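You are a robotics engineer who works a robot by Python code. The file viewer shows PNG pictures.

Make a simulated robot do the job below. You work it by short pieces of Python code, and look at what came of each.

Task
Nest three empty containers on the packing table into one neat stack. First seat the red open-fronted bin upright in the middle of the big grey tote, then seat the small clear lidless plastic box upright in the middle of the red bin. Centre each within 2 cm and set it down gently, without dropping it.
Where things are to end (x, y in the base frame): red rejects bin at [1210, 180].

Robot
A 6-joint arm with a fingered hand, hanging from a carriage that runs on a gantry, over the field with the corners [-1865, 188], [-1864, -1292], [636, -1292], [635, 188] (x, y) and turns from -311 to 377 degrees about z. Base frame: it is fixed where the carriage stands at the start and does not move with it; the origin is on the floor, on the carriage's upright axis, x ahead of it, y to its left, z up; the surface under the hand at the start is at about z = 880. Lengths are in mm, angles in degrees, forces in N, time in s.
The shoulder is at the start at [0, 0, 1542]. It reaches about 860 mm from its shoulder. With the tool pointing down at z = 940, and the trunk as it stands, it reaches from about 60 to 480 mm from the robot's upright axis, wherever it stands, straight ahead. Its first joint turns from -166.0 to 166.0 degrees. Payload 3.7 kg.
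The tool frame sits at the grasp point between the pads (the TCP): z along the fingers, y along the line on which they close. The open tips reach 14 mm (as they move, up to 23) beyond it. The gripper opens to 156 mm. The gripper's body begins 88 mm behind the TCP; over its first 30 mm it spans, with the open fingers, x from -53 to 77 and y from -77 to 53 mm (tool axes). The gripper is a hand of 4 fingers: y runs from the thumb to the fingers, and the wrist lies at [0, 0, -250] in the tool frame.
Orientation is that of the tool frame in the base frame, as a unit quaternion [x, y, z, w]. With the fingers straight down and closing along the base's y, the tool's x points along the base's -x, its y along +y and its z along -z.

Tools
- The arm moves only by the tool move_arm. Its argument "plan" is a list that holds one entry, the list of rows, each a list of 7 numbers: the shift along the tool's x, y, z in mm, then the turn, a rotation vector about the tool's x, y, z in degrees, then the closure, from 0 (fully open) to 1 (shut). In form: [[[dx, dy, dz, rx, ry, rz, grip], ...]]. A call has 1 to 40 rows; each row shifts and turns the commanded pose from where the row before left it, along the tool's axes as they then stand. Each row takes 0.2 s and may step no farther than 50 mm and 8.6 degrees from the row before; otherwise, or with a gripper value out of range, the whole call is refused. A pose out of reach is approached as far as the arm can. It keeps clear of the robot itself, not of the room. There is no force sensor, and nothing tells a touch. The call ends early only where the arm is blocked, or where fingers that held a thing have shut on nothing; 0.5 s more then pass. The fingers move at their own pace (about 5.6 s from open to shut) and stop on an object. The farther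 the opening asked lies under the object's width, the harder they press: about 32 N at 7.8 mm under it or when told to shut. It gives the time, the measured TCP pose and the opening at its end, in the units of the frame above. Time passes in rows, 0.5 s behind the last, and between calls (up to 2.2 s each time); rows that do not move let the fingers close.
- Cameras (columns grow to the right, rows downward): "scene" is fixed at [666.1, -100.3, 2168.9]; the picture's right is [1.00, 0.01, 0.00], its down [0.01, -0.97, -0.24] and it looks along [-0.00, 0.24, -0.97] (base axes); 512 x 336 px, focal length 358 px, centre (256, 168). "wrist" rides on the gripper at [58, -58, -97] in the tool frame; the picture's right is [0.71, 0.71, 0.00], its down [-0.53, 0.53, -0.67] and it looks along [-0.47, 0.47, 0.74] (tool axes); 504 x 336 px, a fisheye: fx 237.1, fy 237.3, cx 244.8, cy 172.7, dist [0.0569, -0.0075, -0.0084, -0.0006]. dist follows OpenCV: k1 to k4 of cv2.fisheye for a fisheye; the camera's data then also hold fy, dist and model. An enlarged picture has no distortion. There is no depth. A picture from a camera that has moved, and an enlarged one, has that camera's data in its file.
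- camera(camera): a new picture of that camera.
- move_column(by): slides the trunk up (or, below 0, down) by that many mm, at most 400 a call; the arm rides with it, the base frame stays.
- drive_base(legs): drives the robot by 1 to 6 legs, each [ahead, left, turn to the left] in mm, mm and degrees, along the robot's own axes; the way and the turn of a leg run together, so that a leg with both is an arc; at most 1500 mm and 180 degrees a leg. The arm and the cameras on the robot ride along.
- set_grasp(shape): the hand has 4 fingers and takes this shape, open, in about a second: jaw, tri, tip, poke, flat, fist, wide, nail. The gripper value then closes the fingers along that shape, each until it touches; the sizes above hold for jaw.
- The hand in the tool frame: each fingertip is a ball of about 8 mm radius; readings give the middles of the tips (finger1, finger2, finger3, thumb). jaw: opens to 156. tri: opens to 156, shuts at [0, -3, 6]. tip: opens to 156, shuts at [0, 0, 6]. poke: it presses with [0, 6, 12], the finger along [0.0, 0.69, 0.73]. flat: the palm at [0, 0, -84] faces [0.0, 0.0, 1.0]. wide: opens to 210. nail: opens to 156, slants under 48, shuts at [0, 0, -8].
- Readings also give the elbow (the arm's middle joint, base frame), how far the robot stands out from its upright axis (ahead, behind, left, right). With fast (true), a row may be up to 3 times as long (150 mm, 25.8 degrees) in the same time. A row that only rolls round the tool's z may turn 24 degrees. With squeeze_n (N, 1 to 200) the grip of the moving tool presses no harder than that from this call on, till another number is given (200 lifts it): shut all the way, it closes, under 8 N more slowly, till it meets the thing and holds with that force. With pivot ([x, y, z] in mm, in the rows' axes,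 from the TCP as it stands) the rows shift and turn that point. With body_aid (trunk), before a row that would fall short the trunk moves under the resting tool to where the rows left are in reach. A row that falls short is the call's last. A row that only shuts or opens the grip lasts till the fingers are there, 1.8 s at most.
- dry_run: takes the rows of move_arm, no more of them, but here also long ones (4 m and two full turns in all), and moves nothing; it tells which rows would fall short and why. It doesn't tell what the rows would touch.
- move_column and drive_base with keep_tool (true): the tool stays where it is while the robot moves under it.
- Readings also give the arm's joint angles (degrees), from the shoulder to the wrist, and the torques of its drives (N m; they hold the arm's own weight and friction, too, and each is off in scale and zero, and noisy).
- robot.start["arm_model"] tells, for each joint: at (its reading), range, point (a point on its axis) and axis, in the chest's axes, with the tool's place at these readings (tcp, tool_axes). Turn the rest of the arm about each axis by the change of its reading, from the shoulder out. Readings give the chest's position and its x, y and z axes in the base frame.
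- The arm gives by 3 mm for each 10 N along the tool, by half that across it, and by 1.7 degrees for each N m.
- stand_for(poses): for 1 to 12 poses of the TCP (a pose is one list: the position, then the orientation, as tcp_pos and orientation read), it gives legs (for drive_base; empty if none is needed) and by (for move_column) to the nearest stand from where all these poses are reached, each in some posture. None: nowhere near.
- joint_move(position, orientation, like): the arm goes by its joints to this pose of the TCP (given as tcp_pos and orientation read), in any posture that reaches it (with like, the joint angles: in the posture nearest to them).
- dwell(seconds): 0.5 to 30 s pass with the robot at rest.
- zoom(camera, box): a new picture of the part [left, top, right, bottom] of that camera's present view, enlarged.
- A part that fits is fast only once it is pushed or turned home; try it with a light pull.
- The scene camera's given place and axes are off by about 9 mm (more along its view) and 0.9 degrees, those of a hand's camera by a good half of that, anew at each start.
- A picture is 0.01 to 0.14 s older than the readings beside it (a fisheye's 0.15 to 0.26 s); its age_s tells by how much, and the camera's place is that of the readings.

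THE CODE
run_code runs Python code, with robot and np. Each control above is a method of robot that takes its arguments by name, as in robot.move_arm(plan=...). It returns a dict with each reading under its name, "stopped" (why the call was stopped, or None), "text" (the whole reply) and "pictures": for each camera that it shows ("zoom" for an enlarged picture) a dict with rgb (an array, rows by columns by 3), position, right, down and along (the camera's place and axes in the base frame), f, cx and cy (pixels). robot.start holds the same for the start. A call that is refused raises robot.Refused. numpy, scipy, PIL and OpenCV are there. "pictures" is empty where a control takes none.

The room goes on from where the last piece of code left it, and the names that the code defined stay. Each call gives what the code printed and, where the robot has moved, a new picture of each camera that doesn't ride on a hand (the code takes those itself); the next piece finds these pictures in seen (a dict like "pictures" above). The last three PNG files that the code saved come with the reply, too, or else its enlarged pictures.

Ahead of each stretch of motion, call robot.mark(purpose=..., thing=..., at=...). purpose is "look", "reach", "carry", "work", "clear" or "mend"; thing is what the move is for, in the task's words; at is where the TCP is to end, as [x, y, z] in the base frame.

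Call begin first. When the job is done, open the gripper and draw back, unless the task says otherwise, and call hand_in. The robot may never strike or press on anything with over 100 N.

Request:
begin()

```text
The code runs in /workdir/runs/start0.
t: 0.0
tcp_pos: [392.7, 321.4, 1110.2]
orientation: [0.0, 1.0, 0.0, 0.0]
gripper_width: 155.8
shape: jaw
fingertips: [[85.4, 0.6, 6.5], [0.3, 86.5, 5.8], [-86.3, -0.2, 6.2], [0.2, -86.1, 6.8]]
joint angles: [-39.4, 39.9, 0.0, 69.7, 0.0, -109.6, -50.6]
joint torques: [0.46, 24.64, -0.43, 8.56, 0.06, 0.17, 0.02]
elbow: [190.1, 153.9, 1304.6]
trunk travel left (down, up): [-609.0, 70.0]
robot x, y, heading: [1.4, 0.3, 0.1]
stands out: [486.0, 94.0, 416.0, 94.0]
chest position: [0.8, 0.2, 1543.1]
chest axes: [[1.0, 0.0, 0.0], [0.0, 1.0, 0.0], [0.0, 0.0, 1.0]]
at 0 s; pictures: scene
```

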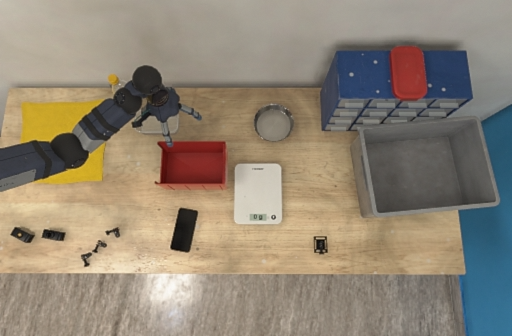

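```python
print(robot.start.keys())
print(robot.start['arm_model'])
from PIL import Image
def sv(p,name,s=1):
    im=Image.fromarray(np.asarray(p['rgb']).astype('uint8'))
    if s!=1: im=im.resize((int(im.width*s),int(im.height*s)),Image.LANCZOS)
    im.save(name)
sc=robot.start['pictures']['scene']
print({k:v for k,v in sc.items() if k!='rgb'})
sv(sc,'sc.png',3)
w=robot.camera(camera='wrist')['pictures']['wrist']
print({k:v for k,v in w.items() if k!='rgb'})
sv(w,'w.png',2)
z=robot.zoom(camera='scene',box=[90,50,250,200])['pictures']['zoom']
print({k:v for k,v in z.items() if k!='rgb'},z['rgb'].shape)
sv(z,'z.png')
```

```text
dict_keys(['stopped', 'text', 't', 'tcp_pos', 'orientation', 'gripper_width', 'shape', 'fingertips', 'joint angles', 'joint torques', 'elbow', 'trunk travel left (down, up)', 'robot x, y, heading', 'stands out', 'chest position', 'chest axes', 'pictures', 'arm_model'])
{'at': [-39.38, 39.9, 0.0, 69.74, 0.0, -109.63, -50.62], 'range': [[-164.0, 164.0], [-66.0, 124.0], [0.0, 0.0], [2.0, 147.0], [-84.0, 84.0], [-115.0, 115.0], [-172.0, 172.0]], 'point': [[0.0, 0.0, 98.4], [0.0, 0.0, 0.0], [50.5, 41.4, -78.1], [189.1, 155.2, -237.8], [338.3, 277.7, -206.2], [391.5, 321.4, -181.7], [391.5, 321.4, -251.7]], 'axis': [[0.0, 0.0, -1.0], [0.6345, -0.7729, 0.0], [0.0, 0.0, 0.0], [0.6345, -0.7729, 0.0], [0.2597, 0.2132, -0.9418], [0.6345, -0.7729, 0.0], [0.0001, 0.0001, -1.0]], 'slides': [False, False, False, False, False, False, False], 'tcp': [391.5, 321.4, -432.0], 'tool_axes': [[-1.0, -0.0001, -0.0001], [-0.0001, 1.0, 0.0001], [0.0001, 0.0001, -1.0]]}
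{'position': array([ 666.1, -100.3, 2168.9]), 'right': array([0.9999, 0.0115, 0.    ]), 'down': array([ 0.0112, -0.9699, -0.2431]), 'along': array([-0.0028,  0.2431, -0.97  ]), 'f': 357.9, 'cx': 256.0, 'cy': 168.0, 'age_s': 0.079}
{'position': array([ 332.7,  262.7, 1206.6]), 'right': array([-0.7073,  0.7069,  0.0012]), 'down': array([0.5267, 0.5259, 0.6679]), 'along': array([ 0.4715,  0.473 , -0.7443]), 'f': 237.1, 'cx': 244.8, 'cy': 172.7, 'fy': 237.3, 'dist': array([ 0.0569, -0.0075, -0.0084, -0.0006]), 'model': 'fisheye', 'age_s': 0.194}
{'position': array([ 666.1, -100.3, 2168.9]), 'right': array([0.9999, 0.0115, 0.    ]), 'down': array([ 0.0112, -0.9699, -0.2431]), 'along': array([-0.0028,  0.2431, -0.97  ]), 'f': 801.8, 'cx': 448.6, 'cy': 264.3, 'age_s': 0.079} (336, 512, 3)
at 0 s; pictures: sc.png, w.png, z.png
```

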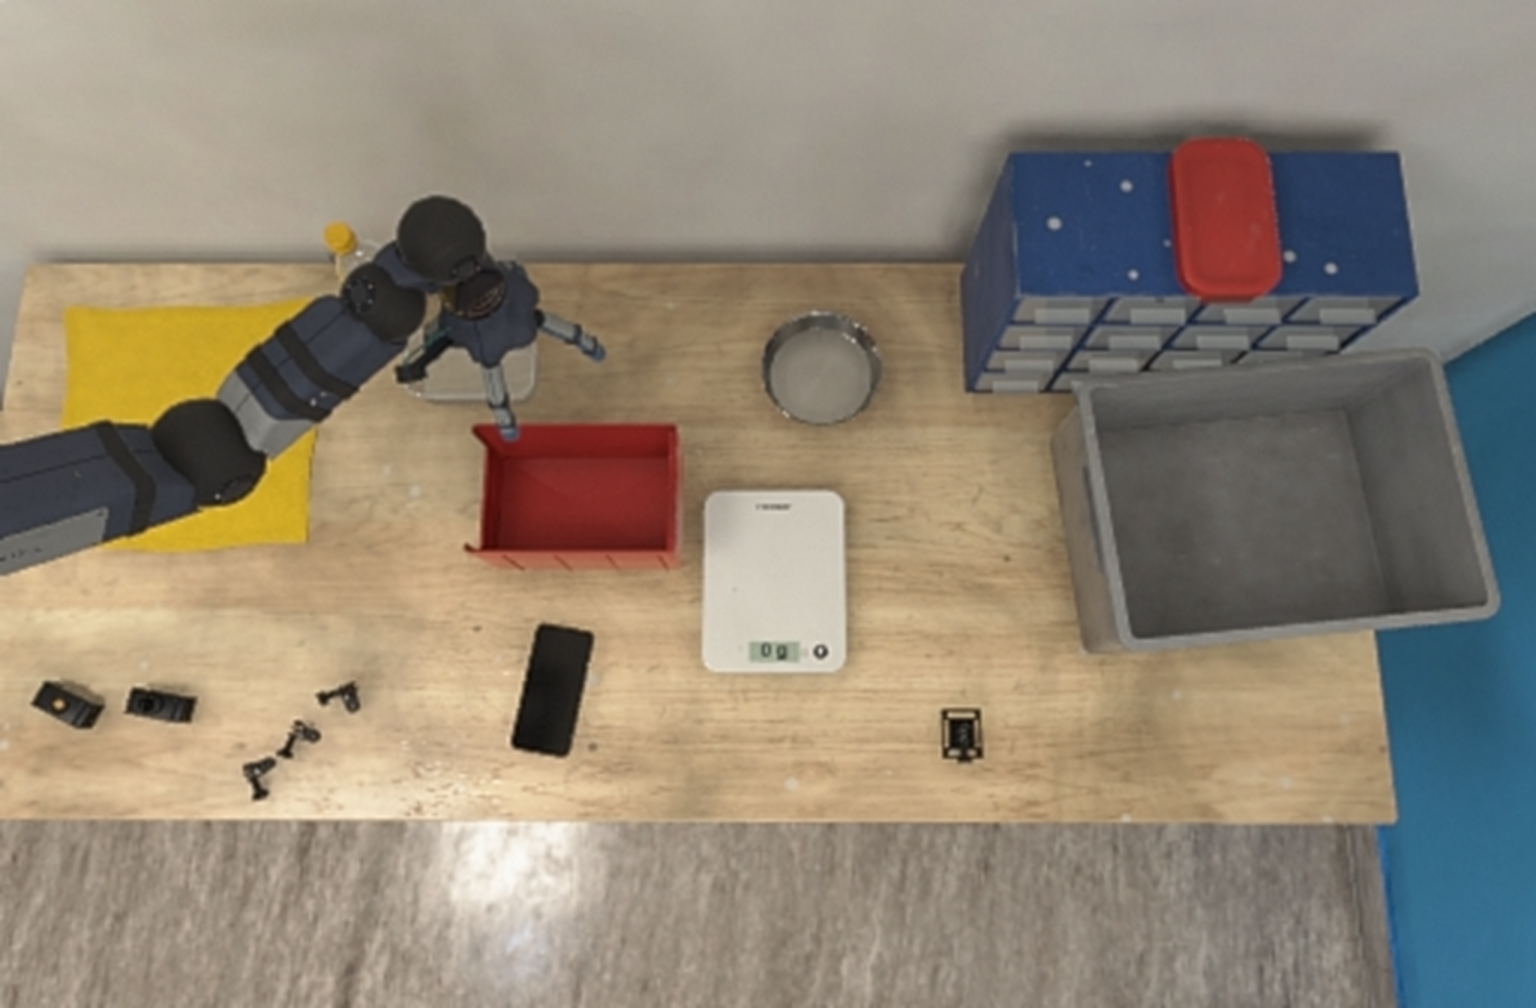

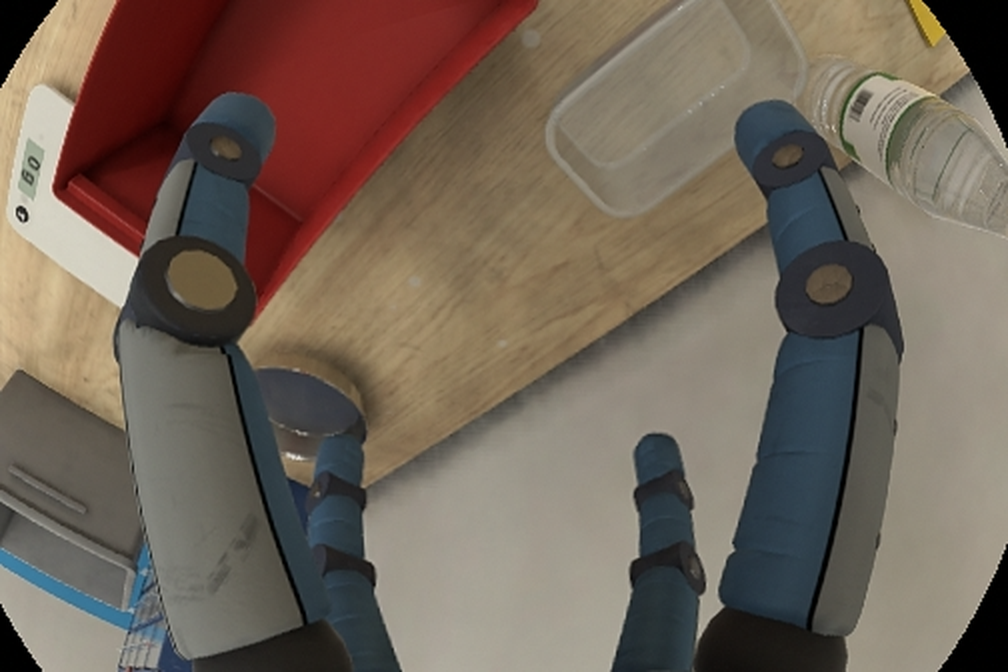

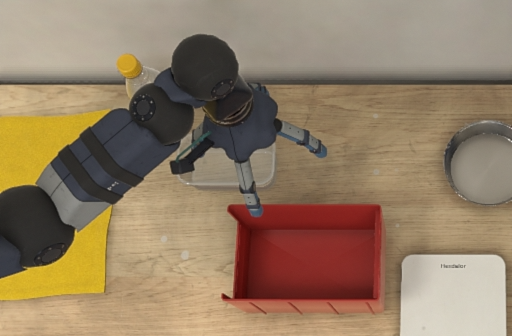

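```python
def zm(cam,box,name,s=2):
    z=robot.zoom(camera=cam,box=box)['pictures']['zoom']
    sv(z,name,s); return z
zb=zm('scene',[148,135,238,195],'zb.png')
zt=zm('scene',[340,108,505,225],'zt.png')
zc=zm('scene',[100,68,200,140],'zc.png')
for z in (zb,zt,zc): print(z['f'],z['cx'],z['cy'],z['rgb'].shape)
```

```text
2004.5 608.8 184.8 (336, 512, 3)
1027.9 -222.2 172.3 (336, 512, 3)
1670.4 750.7 466.7 (336, 512, 3)
at 0 s; pictures: zb.png, zt.png, zc.png
```

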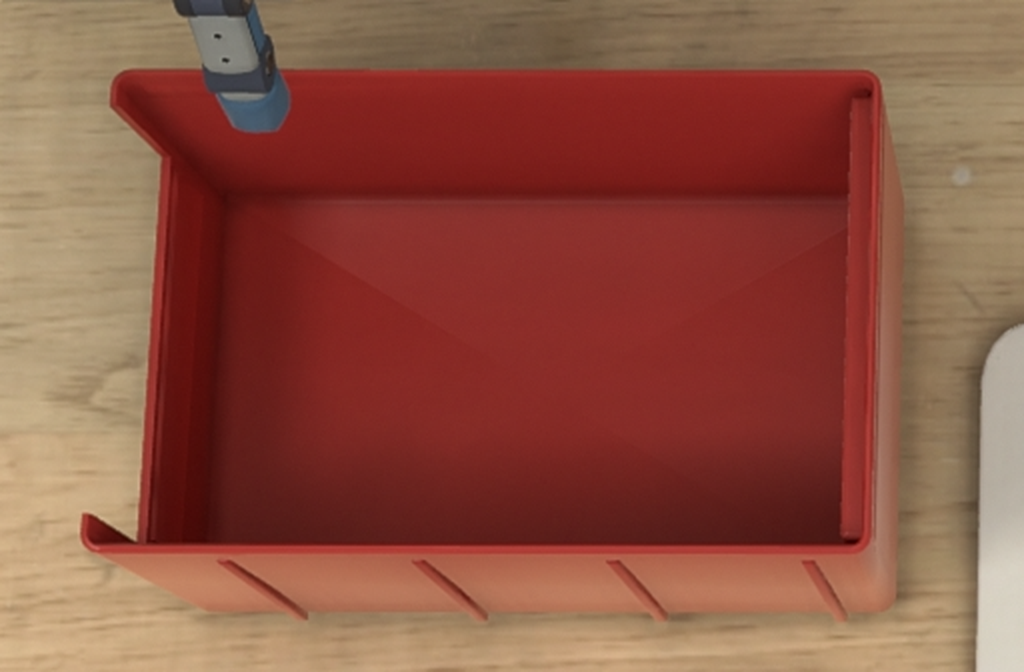

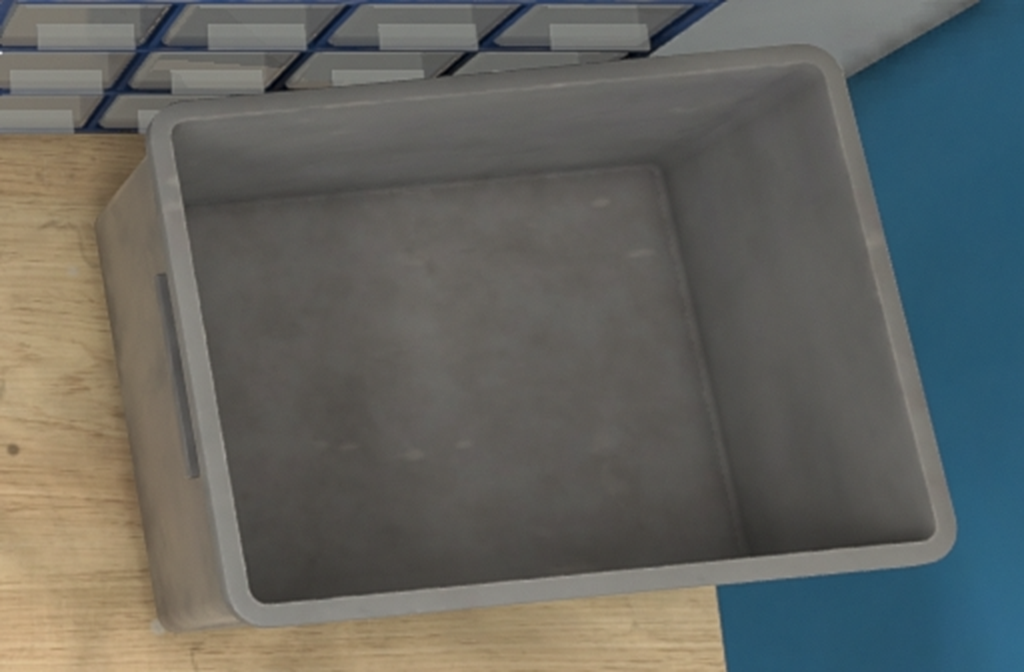

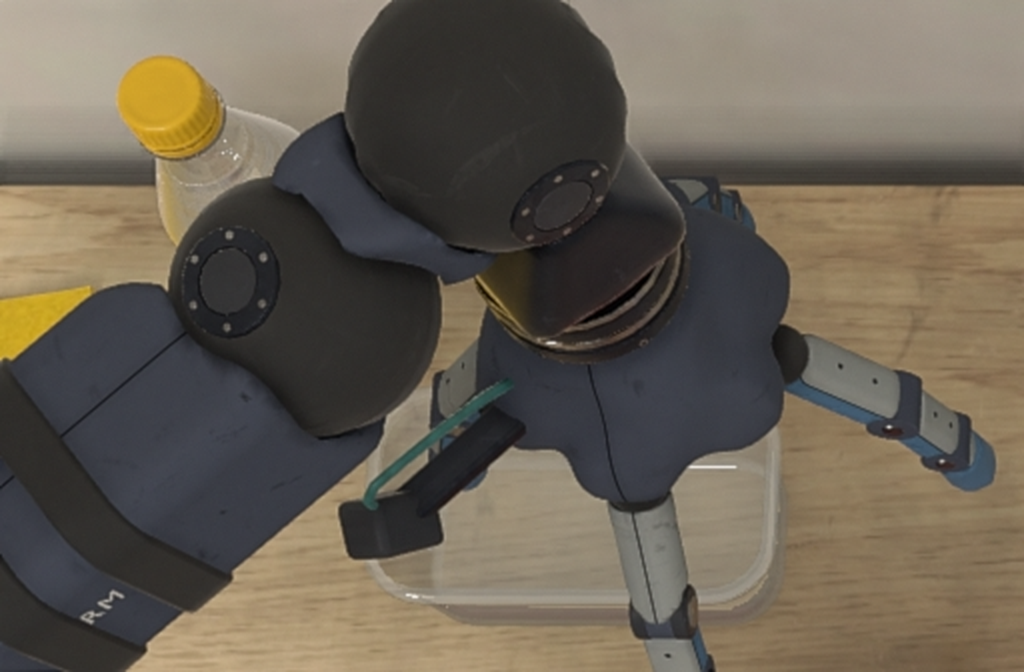

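```python
import cv2
from scipy.spatial.transform import Rotation as Rot
from scipy.optimize import least_squares
np.set_printoptions(precision=1,suppress=True)
def ray(p,u,v,s=1):
    u=(u+0.5)/s-0.5 if s!=1 else u; v=(v+0.5)/s-0.5 if s!=1 else v
    if p.get('model')=='fisheye':
        K=np.array([[p['f'],0,p['cx']],[0,p['fy'],p['cy']],[0,0,1]])
        x,y=cv2.fisheye.undistortPoints(np.array([[[u,v]]],float),K,np.array(p['dist'],float))[0,0]
    else:
        x=(u-p['cx'])/p['f']; y=(v-p['cy'])/p.get('fy',p['f'])
    d=x*np.array(p['right'])+y*np.array(p['down'])+np.array(p['along'])
    return np.array(p['position'],float),d/np.linalg.norm(d)
def atz(p,u,v,z,s=1):
    o,d=ray(p,u,v,s); return o+d*(z-o[2])/d[2]
def proj(p,P,s=1):
    P=np.atleast_2d(P)-p['position']
    c=np.stack([P@p['right'],P@p['down'],P@p['along']],1)
    if p.get('model')=='fisheye':
        r=np.hypot(c[:,0],c[:,1]); th=np.arctan2(r,c[:,2]); k=p['dist']
        td=th*(1+k[0]*th**2+k[1]*th**4+k[2]*th**6+k[3]*th**8)
        uv=np.stack([p['f']*td*c[:,0]/r+p['cx'],p['fy']*td*c[:,1]/r+p['cy']],1)
    else:
        uv=np.stack([p['f']*c[:,0]/c[:,2]+p['cx'],p.get('fy',p['f'])*c[:,1]/c[:,2]+p['cy']],1)
    return (uv+0.5)*s-0.5
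def tri(rays):
    A=np.zeros((3,3));b=np.zeros(3)
    for o,d in rays:
        M=np.eye(3)-np.outer(d,d);A+=M;b+=M@o
    P=np.linalg.solve(A,b)
    return P,[round(float(np.linalg.norm(np.cross(P-o,d))),1) for o,d in rays]
print('bin base',[atz(zb,*q,880,2) for q in [(208,612),(895,612),(903,195),(225,195)]])
for h in (980,990,1000,1010):
    print('bin rim',h,[atz(zb,*q,h,2) for q in [(82,552),(872,553),(880,70),(112,70)]])
print('tote base',[atz(zt,*q,880,2) for q in [(160,635),(95,215),(660,165),(750,555)]])
for h in (1050,1080,1100,1120):
    c=[atz(zt,*q,h,2) for q in [(232,630),(962,558),(835,40),(143,105)]]
    print('tote rim',h,c,np.mean(c,0))
print('table', [atz(sc,*q,880,3) for q in [(28,264),(960,264),(0,820),(1396,822)]])
w1=zm('wrist',[250,0,430,120],'w1.png')
w2=zm('wrist',[10,0,280,180],'w2.png')
print({k:v for k,v in w1.items() if k!='rgb'})
```

```text
bin base [array([333.5, 137.5, 880. ]), array([557.8, 140.1, 880. ]), array([556.1, 282. , 880. ]), array([328.9, 279.4, 880. ])]
bin rim 980 [array([319.9, 137. , 980. ]), array([558.7, 139.5, 980. ]), array([556.2, 292.8, 980. ]), array([317. , 290.1, 980. ])]
bin rim 990 [array([322.8, 135. , 990. ]), array([559.6, 137.5, 990. ]), array([557.1, 289.5, 990. ]), array([319.9, 286.8, 990. ])]
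bin rim 1000 [array([ 325.7,  133. , 1000. ]), array([ 560.5,  135.4, 1000. ]), array([ 558.1,  286.2, 1000. ]), array([ 322.8,  283.5, 1000. ])]
bin rim 1010 [array([ 328.7,  131. , 1010. ]), array([ 561.4,  133.4, 1010. ]), array([ 559. ,  282.9, 1010. ]), array([ 325.8,  280.2, 1010. ])]
tote base [array([1041.5,   40.5,  880. ]), array([1015.3,  314.9,  880. ]), array([1390.4,  353.8,  880. ]), array([1416.3,   95. ,  880. ])]
tote rim 1050 [array([1031.2,   25.1, 1050. ]), array([1433.1,   68.9, 1050. ]), array([1406.,  372., 1050.]), array([1000.4,  327.1, 1050. ])] [1217.7  198.3 1050. ]
tote rim 1080 [array([1021.4,   21.7, 1080. ]), array([1412.5,   64.4, 1080. ]), array([1386.2,  359.3, 1080. ]), array([ 991.5,  315.6, 1080. ])] [1202.9  190.3 1080. ]
tote rim 1100 [array([1014.9,   19.5, 1100. ]), array([1398.8,   61.4, 1100. ]), array([1372.9,  350.9, 1100. ]), array([ 985.5,  308. , 1100. ])] [1193.   184.9 1100. ]
tote rim 1120 [array([1008.3,   17.2, 1120. ]), array([1385.1,   58.3, 1120. ]), array([1359.7,  342.4, 1120. ]), array([ 979.5,  300.3, 1120. ])] [1183.2  179.6 1120. ]
table [array([-313. ,  537.3,  880. ]), array([909.1, 551.4, 880. ]), array([-219.7, -161.8,  880. ]), array([1389.1, -145.5,  880. ])]
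{'position': array([ 332.7,  262.7, 1206.6]), 'right': array([-0.7,  0.7,  0. ]), 'down': array([0.5, 0.5, 0.7]), 'along': array([ 0.5,  0.5, -0.7]), 'f': 425.6, 'cx': -9.6, 'cy': 539.0, 'age_s': 0.194}
at 0 s; pictures: w1.png, w2.png
```

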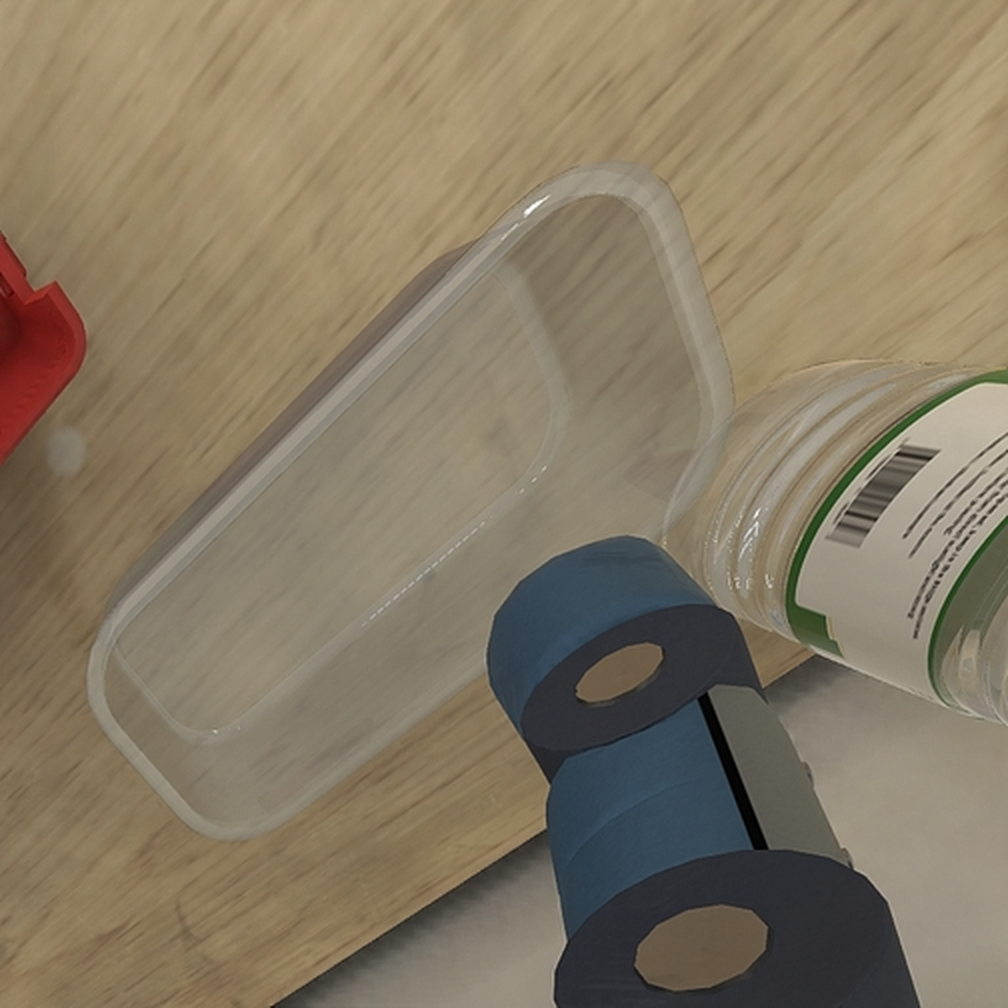

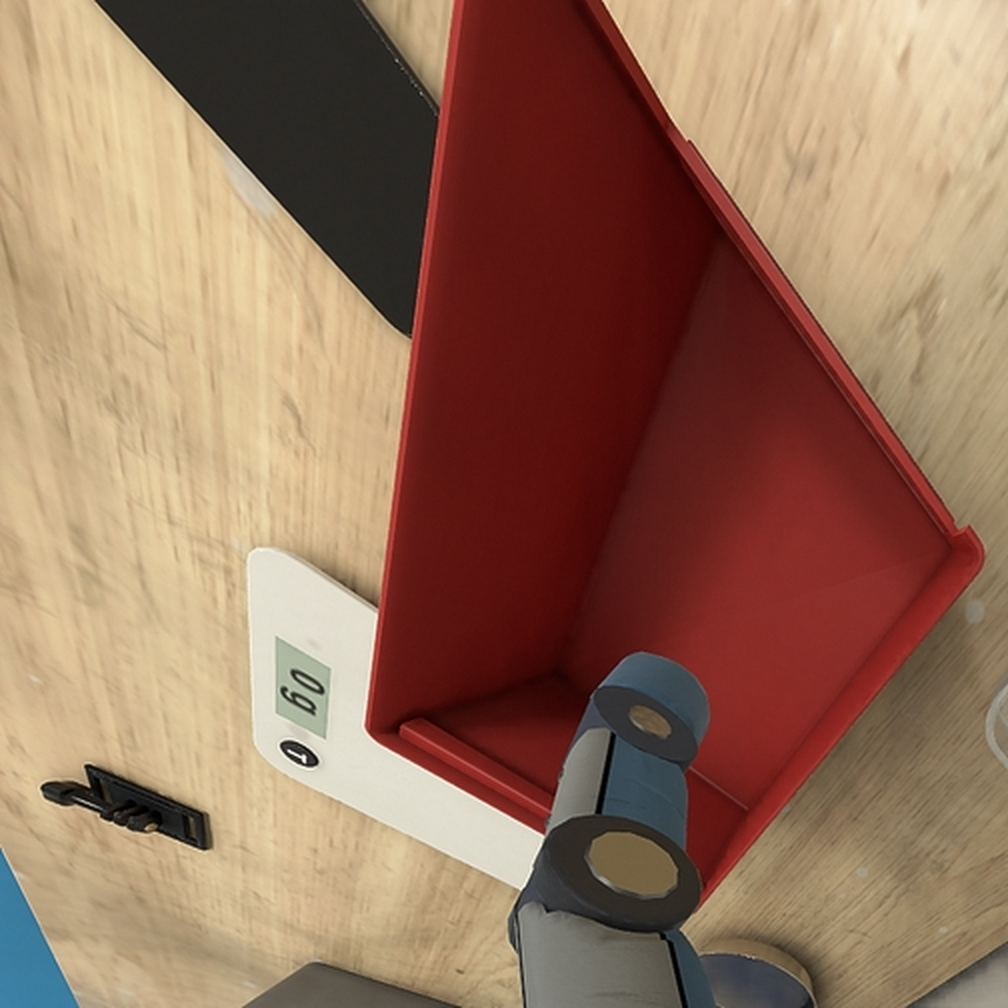

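```python
print('spotA',atz(w1,66,451,880,2),atz(w2,974,610,880,2),atz(w,531,38,880,2), proj(zb,atz(w1,66,451,880,2),2))
print('spotB',atz(w,414,281,880,2),atz(w2,862,872,880,2), proj(z,atz(w,414,281,880,2)))
print('spotC',atz(w,502,344,880,2))
print('button',tri([ray(w2,299,755,2),ray(sc,821,652,3)]))
print('bin back -y',tri([ray(w2,368,735,2),ray(zb,868,549,2)]))
print('bin front +y',tri([ray(w2,985,555,2),ray(zb,117,75,2)]))
ft=np.array(robot.start['fingertips']);R0=Rot.from_quat(robot.start['orientation']);P0=np.array(robot.start['tcp_pos'])
ftw=R0.apply(ft)+P0
print(ftw); print(proj(zc,ftw,2)); print(proj(zb,ftw,2)); print(proj(w,ftw,2))
z3=zm('scene',[180,85,300,160],'z3.png')
z4=zm('scene',[160,185,340,265],'z4.png')
w3=zm('wrist',[120,90,360,250],'w3.png')
```

```text
spotA [336.1 303.8 880. ] [336. 303. 880.] [336.1 303.3 880. ] [[251.6 125.6]]
spotB [533.1 374.  880. ] [532.9 375.2 880. ] [[594.7 285.4]]
spotC [530.2 476.4 880. ]
button (array([722.7,  35.5, 901.4]), [5.2, 5.2])
bin back -y (array([ 557.8,  133.1, 1003.7]), [3.3, 3.3])
bin front +y (array([ 323. ,  280.4, 1000. ]), [2.1, 2.1])
[[ 307.3  322.  1103.7]
 [ 392.4  407.9 1104.4]
 [ 479.   321.2 1104. ]
 [ 392.5  235.3 1103.4]]
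[[461.9 479.4]
 [728.5 249. ]
 [966.  486.8]
 [694.4 725.7]]
[[ -29.9 -175.3]
 [ 290.  -451.8]
 [ 575.  -166.5]
 [ 249.1  120.3]]
[[750.2 124.1]
 [648.1 449.6]
 [327.3 448.7]
 [221.8 120.7]]
at 0 s; pictures: z3.png, z4.png, w3.png
```

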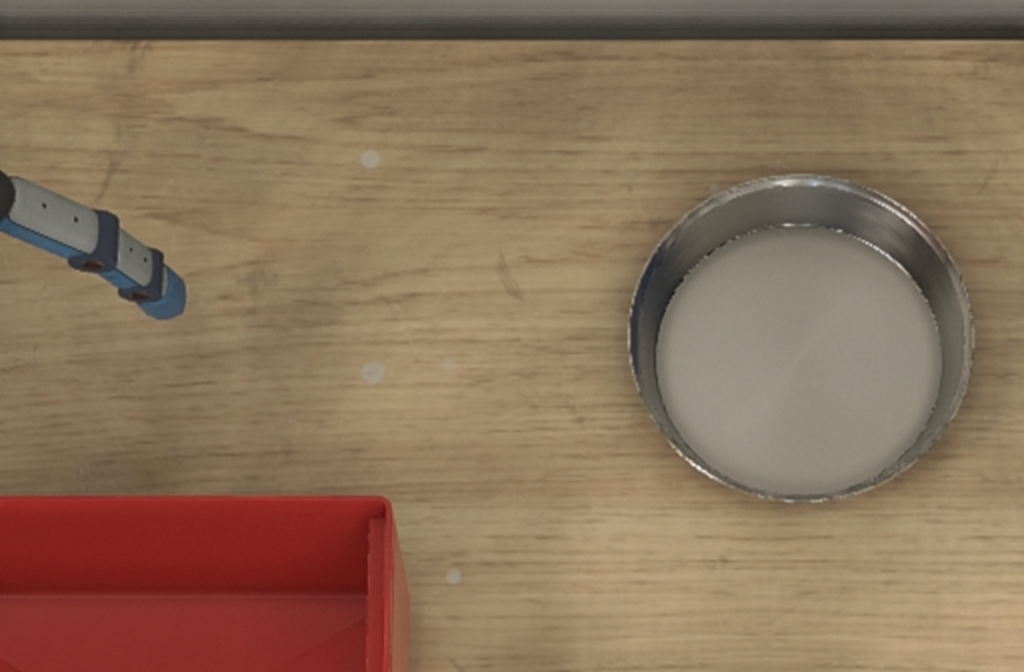

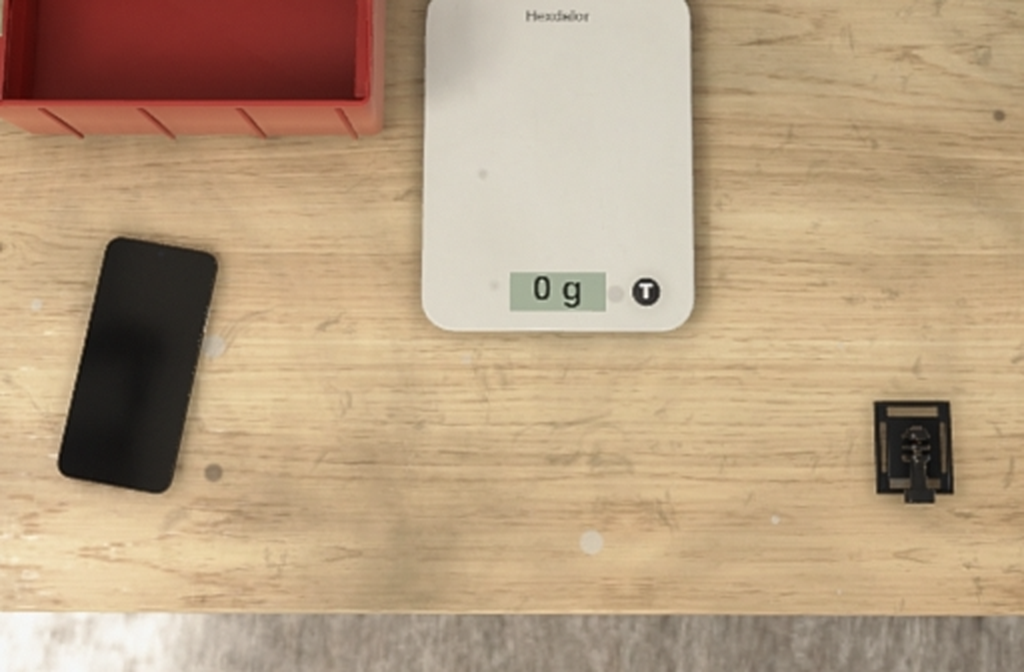

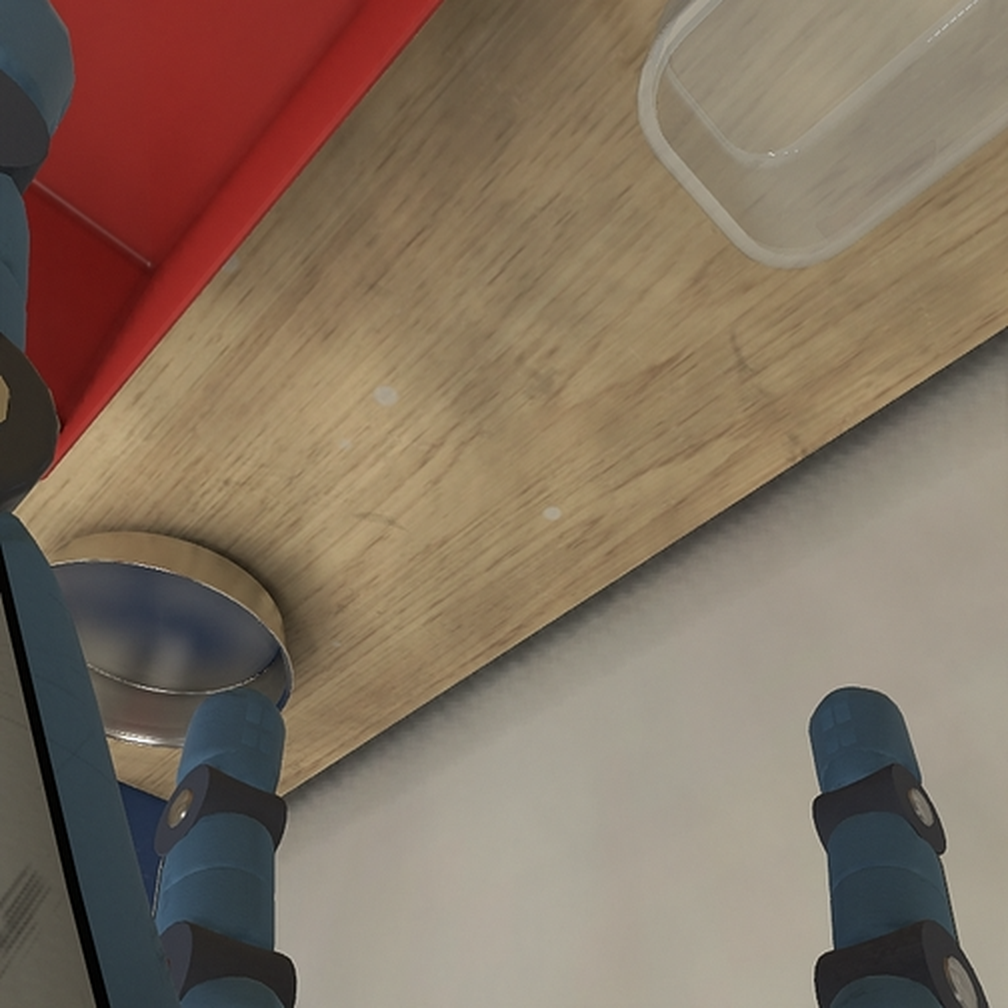

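```python
def adj(p,x):
    q=dict(p); M=np.stack([p['right'],p['down'],p['along']],1)
    q['position']=np.array(p['position'])+M@x[:3]
    M2=M@Rot.from_rotvec(np.radians(x[3:6])).as_matrix()
    q['right'],q['down'],q['along']=M2.T
    return q
def isscene(p): return abs(p['position'][2]-2168.9)<1
OBS={ # name: (list of (pic,u,v,s,sigma px in displayed), on table?)
 'B':([(z3,373,373,2,1.5),(w3,385,395,2,1.5),(w2,862,872,2,1.5)],True),
 'C':([(z3,370,159,2,1.5),(w3,552,513,2,1.5)],True),
 'B2':([(z3,450,365,2,2),(w3,346,443,2,2)],True),
 'D':([(z3,454,577,2,1.5),(zb,961,176,2,1.5),(w3,230,266,2,3)],True),
 'btn':([(z4,646,292,2,1.5),(w2,299,755,2,1.5)],False),
 'E':([(z4,591,542,2,1.5),(w2,35,680,2,2)],True),
 'F':([(z4,214,346,2,2),(w2,250,182,2,8)],True),
 'G':([(z4,494,286,2,2),(w2,314,644,2,200)],False),
 'bb':([(w2,368,735,2,4),(zb,868,549,2,4)],False),
 'bf':([(w2,985,555,2,6),(zb,117,75,2,5)],False),
}
KN=[(zc,968,466,2,6,ftw[2]),(zb,255,103,2,6,ftw[3]),(w,771,135,2,10,ftw[0]),(w,657,455,2,5,ftw[1]),(w,340,453,2,5,ftw[2]),(w,235,127,2,10,ftw[3])]
def bundle(verbose=True):
    global XS,XW,ZT,PTS
    names=list(OBS)
    p0=[tri([ray(p,u,v,s) for p,u,v,s,_ in OBS[n][0]])[0] for n in names]
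    def res(x,pr=False):
        xs,xw,zt_=x[:6],x[6:12],x[12]; r=[]
        r+=list(xs/np.array([5,5,9,.55,.55,.55]))+list(xw/np.array([3,3,5,.35,.35,.35]))+[(zt_-880)/4]
        for i,n in enumerate(names):
            P=x[13+3*i:16+3*i]; rr=[]
            for p,u,v,s,sg in OBS[n][0]:
                e=proj(adj(p,xs if isscene(p) else xw),P,s)[0]-[u,v]; r+=list(e/sg); rr.append(e)
            if OBS[n][1]: r.append((P[2]-zt_)/0.3)
            if pr: print(n,P,np.array(rr).ravel())
        for p,u,v,s,sg,P in KN:
            e=proj(adj(p,xs if isscene(p) else xw),P,s)[0]-[u,v]; r+=list(e/sg)
            if pr: print('kn',e)
        return np.array(r)
    o=least_squares(res,np.concatenate([np.zeros(12),[880],np.ravel(p0)]),loss='soft_l1')
    XS,XW,ZT=o.x[:6],o.x[6:12],o.x[12]; PTS={n:o.x[13+3*i:16+3*i] for i,n in enumerate(names)}
    if verbose: res(o.x,True)
    print('XS',np.round(XS,2).tolist(),'XW',np.round(XW,2).tolist(),'ZT',ZT,'cost',o.cost)
def C(p): return adj(p,XS if isscene(p) else XW)
del OBS['G']
bundle()
print('bin base',[atz(C(zb),*q,ZT,2) for q in [(208,612),(895,612),(903,195),(225,195)]])
for h in (1000,1005,1010):
    print('bin rim',h,[atz(C(zb),*q,h,2) for q in [(82,552),(872,553),(880,70),(112,70)]])
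print('tote base',[atz(C(zt),*q,ZT,2) for q in [(160,635),(95,215),(660,165),(750,555)]])
for h in (1040,1050,1060,1080):
    c=[atz(C(zt),*q,h,2) for q in [(232,630),(962,558),(835,40),(143,105)]]
    print('tote rim',h,c,np.mean(c,0))
```

```text
B [536.1 372.5 879. ] [ 0.4  0.3  0.5 -0.2 -0.   0.1]
C [532.1 475.  879. ] [ 0.9  0.5  1.1 -0.4]
B2 [570.1 376.6 879. ] [-0.2  0.1 -0.   0.3]
D [573.6 278.4 878.9] [ -0.9  -0.2  -0.1  -0.  -81.   47.4]
btn [722.1  28.5 902.5] [-0.7  1.1  0.2  1.3]
E [690.6 -96.5 879. ] [   2.2  -41.    -0.4 -139. ]
F [452.7  -5.1 879. ] [-1.   2.1  5.8 11.6]
bb [ 557.5  127.3 1003.8] [ 0.   0.2 -0.1  0.2]
bf [322.5 276.1 992.8] [-0.  -1.3  0.7 -0.7]
kn [-0.3 -3.6]
kn [-2.9 -8.5]
kn [-9.7 -2.4]
kn [-2.1 -2.7]
kn [-4.2 -1.8]
kn [-1.5 -1.7]
XS [-0.95, -2.75, 3.82, -0.57, -0.07, 0.31] XW [-2.66, -1.79, -0.71, -0.2, -0.15, -0.11] ZT 878.9852664745471 cost 143.33441077927162
bin base [array([331.6, 129.2, 879. ]), array([555.4, 130.6, 879. ]), array([554.5, 271.6, 879. ]), array([328.1, 270.3, 879. ])]
bin rim 1000 [array([ 324.5,  125.8, 1000. ]), array([ 558.4,  126.9, 1000. ]), array([ 556.9,  276.5, 1000. ]), array([ 322.8,  275.2, 1000. ])]
bin rim 1005 [array([ 325.9,  124.8, 1005. ]), array([ 558.9,  125.9, 1005. ]), array([ 557.3,  274.9, 1005. ]), array([ 324.2,  273.6, 1005. ])]
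bin rim 1010 [array([ 327.4,  123.9, 1010. ]), array([ 559.3,  125. , 1010. ]), array([ 557.8,  273.3, 1010. ]), array([ 325.7,  272. , 1010. ])]
tote base [array([1036.9,   28.9,  879. ]), array([1011.4,  301.6,  879. ]), array([1384.1,  338. ,  879. ]), array([1410. ,   81.1,  879. ])]
tote rim 1040 [array([1029.8,   16.1, 1040. ]), array([1432.7,   57.9, 1040. ]), array([1405.1,  360.8, 1040. ]), array([ 999.5,  318.5, 1040. ])] [1216.8  188.3 1040. ]
tote rim 1050 [array([1026.5,   15.1, 1050. ]), array([1425.9,   56.6, 1050. ]), array([1398.5,  356.8, 1050. ]), array([ 996.5,  314.8, 1050. ])] [1211.9  185.8 1050. ]
tote rim 1060 [array([1023.3,   14.1, 1060. ]), array([1419.1,   55.2, 1060. ]), array([1392. ,  352.7, 1060. ]), array([ 993.6,  311.1, 1060. ])] [1207.   183.3 1060. ]
tote rim 1080 [array([1016.8,   12.1, 1080. ]), array([1405.4,   52.4, 1080. ]), array([1378.8,  344.6, 1080. ]), array([ 987.6,  303.7, 1080. ])] [1197.2  178.2 1080. ]
at 0 s; pictures: none, as the robot has not moved
```

```python
OBS['D']=(OBS['D'][0][:2],True); OBS['E']=([(z4,775,520,2,2),(w2,35,680,2,2)],True)
bundle()
for h in (1000,1004):
    c=[atz(C(zb),*q,h,2) for q in [(82,552),(872,553),(880,70),(112,70)]]
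    print('bin rim',h,c,np.mean(c,0))
print('lip',atz(C(zb),845,320,1000,2))
c=[atz(C(zt),*q,1049,2) for q in [(232,630),(962,558),(835,40),(143,105)]];print(c,np.mean(c,0))
# side rims from wrist
print('rim -y (wrist)',[atz(C(w2),*q,1004,2) for q in [(453,5),(412,335),(367,720)]])
print('rim +y (wrist)',[atz(C(w2),*q,1004,2) for q in [(975,578),(850,730),(705,905)]])
def tool_plane(p,u,v,s,ax,val,P=P0,R=R0):
    o,d=ray(C(p),u,v,s); o=R.inv().apply(o-P); d=R.inv().apply(d)
    return o+d*(val-o[ax])/d[ax]
for off in (9,11):
    print('thumb joints',[tool_plane(w,*q,2,0,off) for q in [(226,146),(201,279)]])
    print('f1 joints',[tool_plane(w,*q,2,1,-off) for q in [(788,155),(828,284)]])
print(robot.stand_for(poses=[[1210,183,1190,0,1,0,0]]))
print(robot.stand_for(poses=[[1210,183,1090,0,1,0,0],[1210,183,990,0,1,0,0]]))
print('cap',[atz(C(zc),163,95,h,2) for h in (1050,1100,1130)])
print('cabinet',atz(C(sc),968,392,879,3),[ (atz(C(sc),1015,296,h,3),atz(C(sc),1417,294,h,3)) for h in (1100,1130,1160)])
```

```text
B [536.4 379.5 875.8] [-0.5 12.2  4.3  4.5  1.8  2.4]
C [532.7 485.2 875. ] [2.3 8.9 6.5 5. ]
B2 [570.9 385.1 875.6] [-0.3  9.3  6.1  6.7]
D [ 666.1 -100.3 2168.9] [-0.4 -0.1  0.5  0.1]
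btn [723.2  35.1 900.9] [-4.8  6.7  7.3  7.5]
E [ 801.9 -101.8  882.8] [-6.5  7.7 12.4 10.5]
F [452.    1.9 882.1] [-7.6  4.1 11.5 24.9]
bb [ 557.8  133.1 1003.7] [ 6.6  7.7 -6.6  8.9]
bf [ 323.   280.4 1000. ] [-0.6  7.7 -5.3  4.5]
kn [-2.  20.8]
kn [-5.9 17.3]
kn [-20.8 -10.9]
kn [-8.9 -5.4]
kn [-12.7  -4.3]
kn [-13.2  -6.3]
XS [0.0, 0.0, 0.0, 0.0, 0.0, 0.0] XW [0.0, 0.0, 0.0, 0.0, 0.0, 0.0] ZT 880.0 cost 4438.755455609256
bin rim 1000 [array([ 325.7,  133. , 1000. ]), array([ 560.5,  135.4, 1000. ]), array([ 558.1,  286.2, 1000. ]), array([ 322.8,  283.5, 1000. ])] [ 441.8  209.6 1000. ]
bin rim 1004 [array([ 326.9,  132.2, 1004. ]), array([ 560.9,  134.6, 1004. ]), array([ 558.4,  284.9, 1004. ]), array([ 324. ,  282.2, 1004. ])] [ 442.6  208.5 1004. ]
lip [ 550.1  206.9 1000. ]
[array([1031.5,   25.2, 1049. ]), array([1433.8,   69.1, 1049. ]), array([1406.7,  372.4, 1049. ]), array([1000.7,  327.5, 1049. ])] [1218.2  198.5 1049. ]
rim -y (wrist) [array([ 344.6,  129.4, 1004. ]), array([ 405.1,  129.3, 1004. ]), array([ 547.2,  130. , 1004. ])]
rim +y (wrist) [array([ 328.3,  280.9, 1004. ]), array([ 401.9,  281.2, 1004. ]), array([ 541.1,  281.4, 1004. ])]
thumb joints [array([  9. , -77.1, -15. ]), array([  9. , -64.3, -46.7])]
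f1 joints [array([ 80.6,  -9. , -25.9]), array([ 70.2,  -9. , -53.7])]
thumb joints [array([ 11. , -76.4, -18.2]), array([ 11. , -64.1, -48.6])]
f1 joints [array([ 79.7, -11. , -28.8]), array([ 69.8, -11. , -55.5])]
{'stopped': None, 'text': 'legs: None\nby: None', 'legs': None, 'by': None, 'pictures': {}}
{'stopped': None, 'text': 'legs: None\nby: None', 'legs': None, 'by': None, 'pictures': {}}
cap [array([ 165.9,  493.1, 1050. ]), array([ 188.3,  466.6, 1100. ]), array([ 201.7,  450.7, 1130. ])]
cabinet [913.8 374.1 879. ] [(array([ 925.7,  403.1, 1100. ]), array([1359.7,  410.4, 1100. ])), (array([ 918.4,  389. , 1130. ]), array([1340.3,  396.1, 1130. ])), (array([ 911.2,  374.8, 1160. ]), array([1320.8,  381.8, 1160. ]))]
at 0 s; pictures: scene
```

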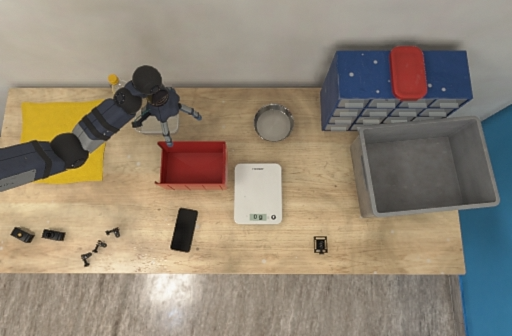

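```python
del OBS['D']
bundle()
c=[atz(C(zb),*q,1004,2) for q in [(82,552),(872,553),(880,70),(112,70)]];print('bin rim',c,np.mean(c,0))
c=[atz(C(zt),*q,1049,2) for q in [(232,630),(962,558),(835,40),(143,105)]];print(c,np.mean(c,0))
def row_to(Pa,Ra,Pb,Rb,g):
    return [float(v) for v in list(Ra.inv().apply(np.array(Pb,float)-Pa))+list(np.degrees((Ra.inv()*Rb).as_rotvec()))+[g]]
for T in ([447,200,992],[447,200,1100],[520,0,1150],[560,0,1190],[580,0,1190],[590,0,1190],[580,0,1150]):
    print(T,robot.dry_run(plan=[[row_to(P0,R0,T,R0,0)]])['text'])
for x in (1100,1130,1160,1180,1200):
    for zz in (990,1190):
        print(x,zz,robot.stand_for(poses=[[x,183,zz,0,1,0,0]])['text'].replace('\n',' '))
```

```text
B [535.6 373.4 879.2] [-0.1  0.2  0.2  0.1 -0.2  0.2]
C [532.  476.1 879.2] [ 0.4  0.4  0.6 -0. ]
B2 [569.6 377.4 879.2] [-0.8 -0.2 -0.7  0.7]
btn [721.7  29.4 898.6] [ 0.2 -0.3 -0.1 -0.3]
E [ 800.4 -108.1  879.2] [ 0.   0.3  0.2 -0.1]
F [451.3  -3.3 879.2] [-0.4  0.2 -1.   3.2]
bb [ 556.7  128.2 1002.2] [-0.2 -0.9  0.4 -0.6]
bf [323.3 275.8 998.6] [-0.  -1.   0.6 -0.6]
kn [ 0.1 -0.6]
kn [-0.7 -4.2]
kn [-5.9 -1.9]
kn [-0.4 -2.9]
kn [-3.2 -0.3]
kn [-0.9 -1.8]
XS [-0.34, -1.97, 1.96, -0.53, -0.12, 0.54] XW [-4.2, -2.37, -0.11, -0.34, 0.18, 0.09] ZT 879.21731853299 cost 3.8901855475370892
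bin rim [array([ 324.3,  126.3, 1004. ]), array([ 557.9,  126.5, 1004. ]), array([ 556.9,  275.9, 1004. ]), array([ 323.1,  275.5, 1004. ])] [ 440.6  201.1 1004. ]
[array([1026.2,   13.6, 1049. ]), array([1425.9,   53.6, 1049. ]), array([1399.8,  354.3, 1049. ]), array([ 997.3,  314. , 1049. ])] [1212.3  183.9 1049. ]
[447, 200, 992] every row is in reach
fingertips at the last pose, as now bent (base frame): [[360.0, 200.0, 986.0], [446.0, 286.0, 986.0], [532.0, 200.0, 986.0], [446.0, 114.0, 986.0]]
[447, 200, 1100] every row is in reach
fingertips at the last pose, as now bent (base frame): [[360.0, 200.0, 1094.0], [446.0, 286.0, 1094.0], [532.0, 200.0, 1094.0], [446.0, 114.0, 1094.0]]
[520, 0, 1150] would fall short: row 1 (row 1: joint 5 at its end (1 is at the shoulder); short by 247.0 mm and 0.0 degrees; another posture of the arm reaches the last pose; with body_aid the robot looks for a place from which the rows are in reach)
fingertips at the last pose, as now bent (base frame): [[433.0, 0.0, 1144.0], [519.0, 86.0, 1144.0], [605.0, 0.0, 1144.0], [519.0, -86.0, 1144.0]]
[560, 0, 1190] would fall short: row 1 (row 1: joint 5 at its end (1 is at the shoulder); short by 268.0 mm and 0.0 degrees; another posture of the arm reaches the last pose; with body_aid the robot looks for a place from which the rows are in reach)
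fingertips at the last pose, as now bent (base frame): [[473.0, 0.0, 1184.0], [559.0, 86.0, 1184.0], [645.0, 0.0, 1184.0], [559.0, -86.0, 1184.0]]
[580, 0, 1190] every row is in reach
fingertips at the last pose, as now bent (base frame): [[493.0, 0.0, 1184.0], [579.0, 86.0, 1184.0], [665.0, 0.0, 1184.0], [579.0, -86.0, 1184.0]]
[590, 0, 1190] every row is in reach
fingertips at the last pose, as now bent (base frame): [[503.0, 0.0, 1184.0], [589.0, 86.0, 1184.0], [675.0, 0.0, 1184.0], [589.0, -86.0, 1184.0]]
[580, 0, 1150] every row is in reach
fingertips at the last pose, as now bent (base frame): [[493.0, 0.0, 1144.0], [579.0, 86.0, 1144.0], [665.0, 0.0, 1144.0], [579.0, -86.0, 1144.0]]
1100 990 legs: [[635.4, 185.2, 0.0]] by: -100.0
1100 1190 legs: [[600.0, -75.0, 0.0]] by: 0.0
1130 990 legs: [[635.4, 185.2, 0.0]] by: -100.0
1130 1190 legs: [[600.0, 75.0, 0.0]] by: 0.0
1160 990 legs: [[635.4, 185.2, 0.0]] by: -100.0
1160 1190 legs: [[635.4, 0.0, 0.0]] by: 0.0
1180 990 legs: [[635.4, 185.2, 0.0]] by: -200.0
1180 1190 legs: [[635.4, 185.2, 0.0]] by: 0.0
1200 990 legs: [[635.4, 185.2, 0.0]] by: -200.0
1200 1190 legs: [[635.4, 185.2, 0.0]] by: 0.0
at 0 s; pictures: scene
```

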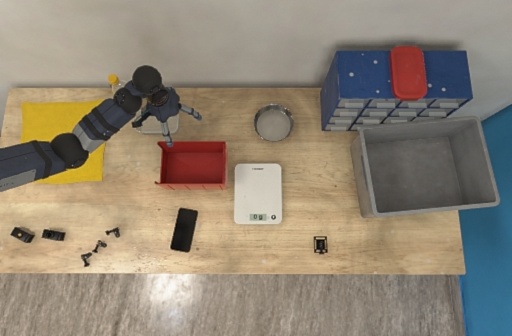

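```python
AM=robot.start['arm_model']
ST=robot.start
def show(r):
    global ST
    ST=r
    for k in ('stopped','t','tcp_pos','gripper_width','fingertips','joint angles','joint torques','elbow','robot x, y, heading','chest position'):
        print(k,r.get(k),end='; ')
    print('rotvec vs down',np.round(np.degrees((Rot.from_quat(r['orientation'])*R0.inv()).as_rotvec()),2).tolist())
    return r
def cur(): return np.array(ST['tcp_pos'],float),Rot.from_quat(ST['orientation'])
def Ryaw(a): return Rot.from_euler('z',a,degrees=True)*R0
def bez(pts,t):
    pts=[np.array(p,float) for p in pts]
    while len(pts)>1: pts=[a*(1-t)+b*t for a,b in zip(pts,pts[1:])]
    return pts[0]
def path(ctrl,Rb,n,g,start=None):
    Pa,Ra=start or cur(); rv=(Ra.inv()*Rb).as_rotvec(); rows=[]; Pp,Rp=Pa,Ra
    for i in range(1,n+1):
        t=0.5-0.5*np.cos(np.pi*i/n)
        P=bez([Pa]+list(ctrl),t); R=Ra*Rot.from_rotvec(rv*t)
        rows.append(row_to(Pp,Rp,P,R,g(i/n) if callable(g) else g)); Pp,Rp=P,R
    return rows
robot.mark(purpose='reach',thing='red open-fronted bin',at=[447,201,995])
show(robot.set_grasp(shape='wide'))
rows=path([[438,201,1105],[441,201,1040]],Ryaw(0.1),10,0.2)
print(robot.dry_run(plan=[rows])['text'])
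show(robot.move_arm(plan=[rows]))
wa=robot.camera(camera='wrist')['pictures']['wrist']; sv(wa,'wa.png',2)
za=zm('scene',[140,115,250,195],'za.png')
SA=ST
```

```text
stopped None; t 0.9; tcp_pos [392.8, 321.4, 1110.3]; gripper_width 210.0; fingertips [[112.4, -0.4, -11.3], [0.1, 113.2, -10.9], [-113.2, 0.7, -10.8], [-0.1, -113.6, -12.5]]; joint angles [-39.4, 39.9, 0.0, 69.7, 0.0, -109.6, -50.6]; joint torques [0.24, 24.74, -0.55, 8.57, 0.12, 0.16, 0.07]; elbow [190.1, 153.9, 1304.6]; robot x, y, heading [1.4, 0.3, 0.1]; chest position [0.8, 0.2, 1543.1]; rotvec vs down [0.0, 0.0, 0.0]
every row is in reach
fingertips at the last pose, as now bent (base frame): [[327.0, 201.0, 1051.0], [440.0, 314.0, 1051.0], [553.0, 201.0, 1051.0], [440.0, 88.0, 1053.0]]
stopped None; t 3.3; tcp_pos [439.9, 201.3, 1039.9]; gripper_width 165.6; fingertips [[92.2, -0.2, 3.5], [-0.5, 90.8, 2.7], [-92.5, 0.2, 2.9], [-0.2, -91.5, 2.5]]; joint angles [-24.5, 33.4, 0.0, 66.7, 0.1, -100.2, -65.5]; joint torques [0.51, 22.16, -0.35, 8.96, -0.01, 0.06, 0.12]; elbow [196.7, 90.0, 1280.7]; robot x, y, heading [1.4, 0.3, 0.1]; chest position [0.8, 0.2, 1543.1]; rotvec vs down [0.0, 0.0, 0.0]
at 3 s; pictures: scene, wa.png, za.png
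```

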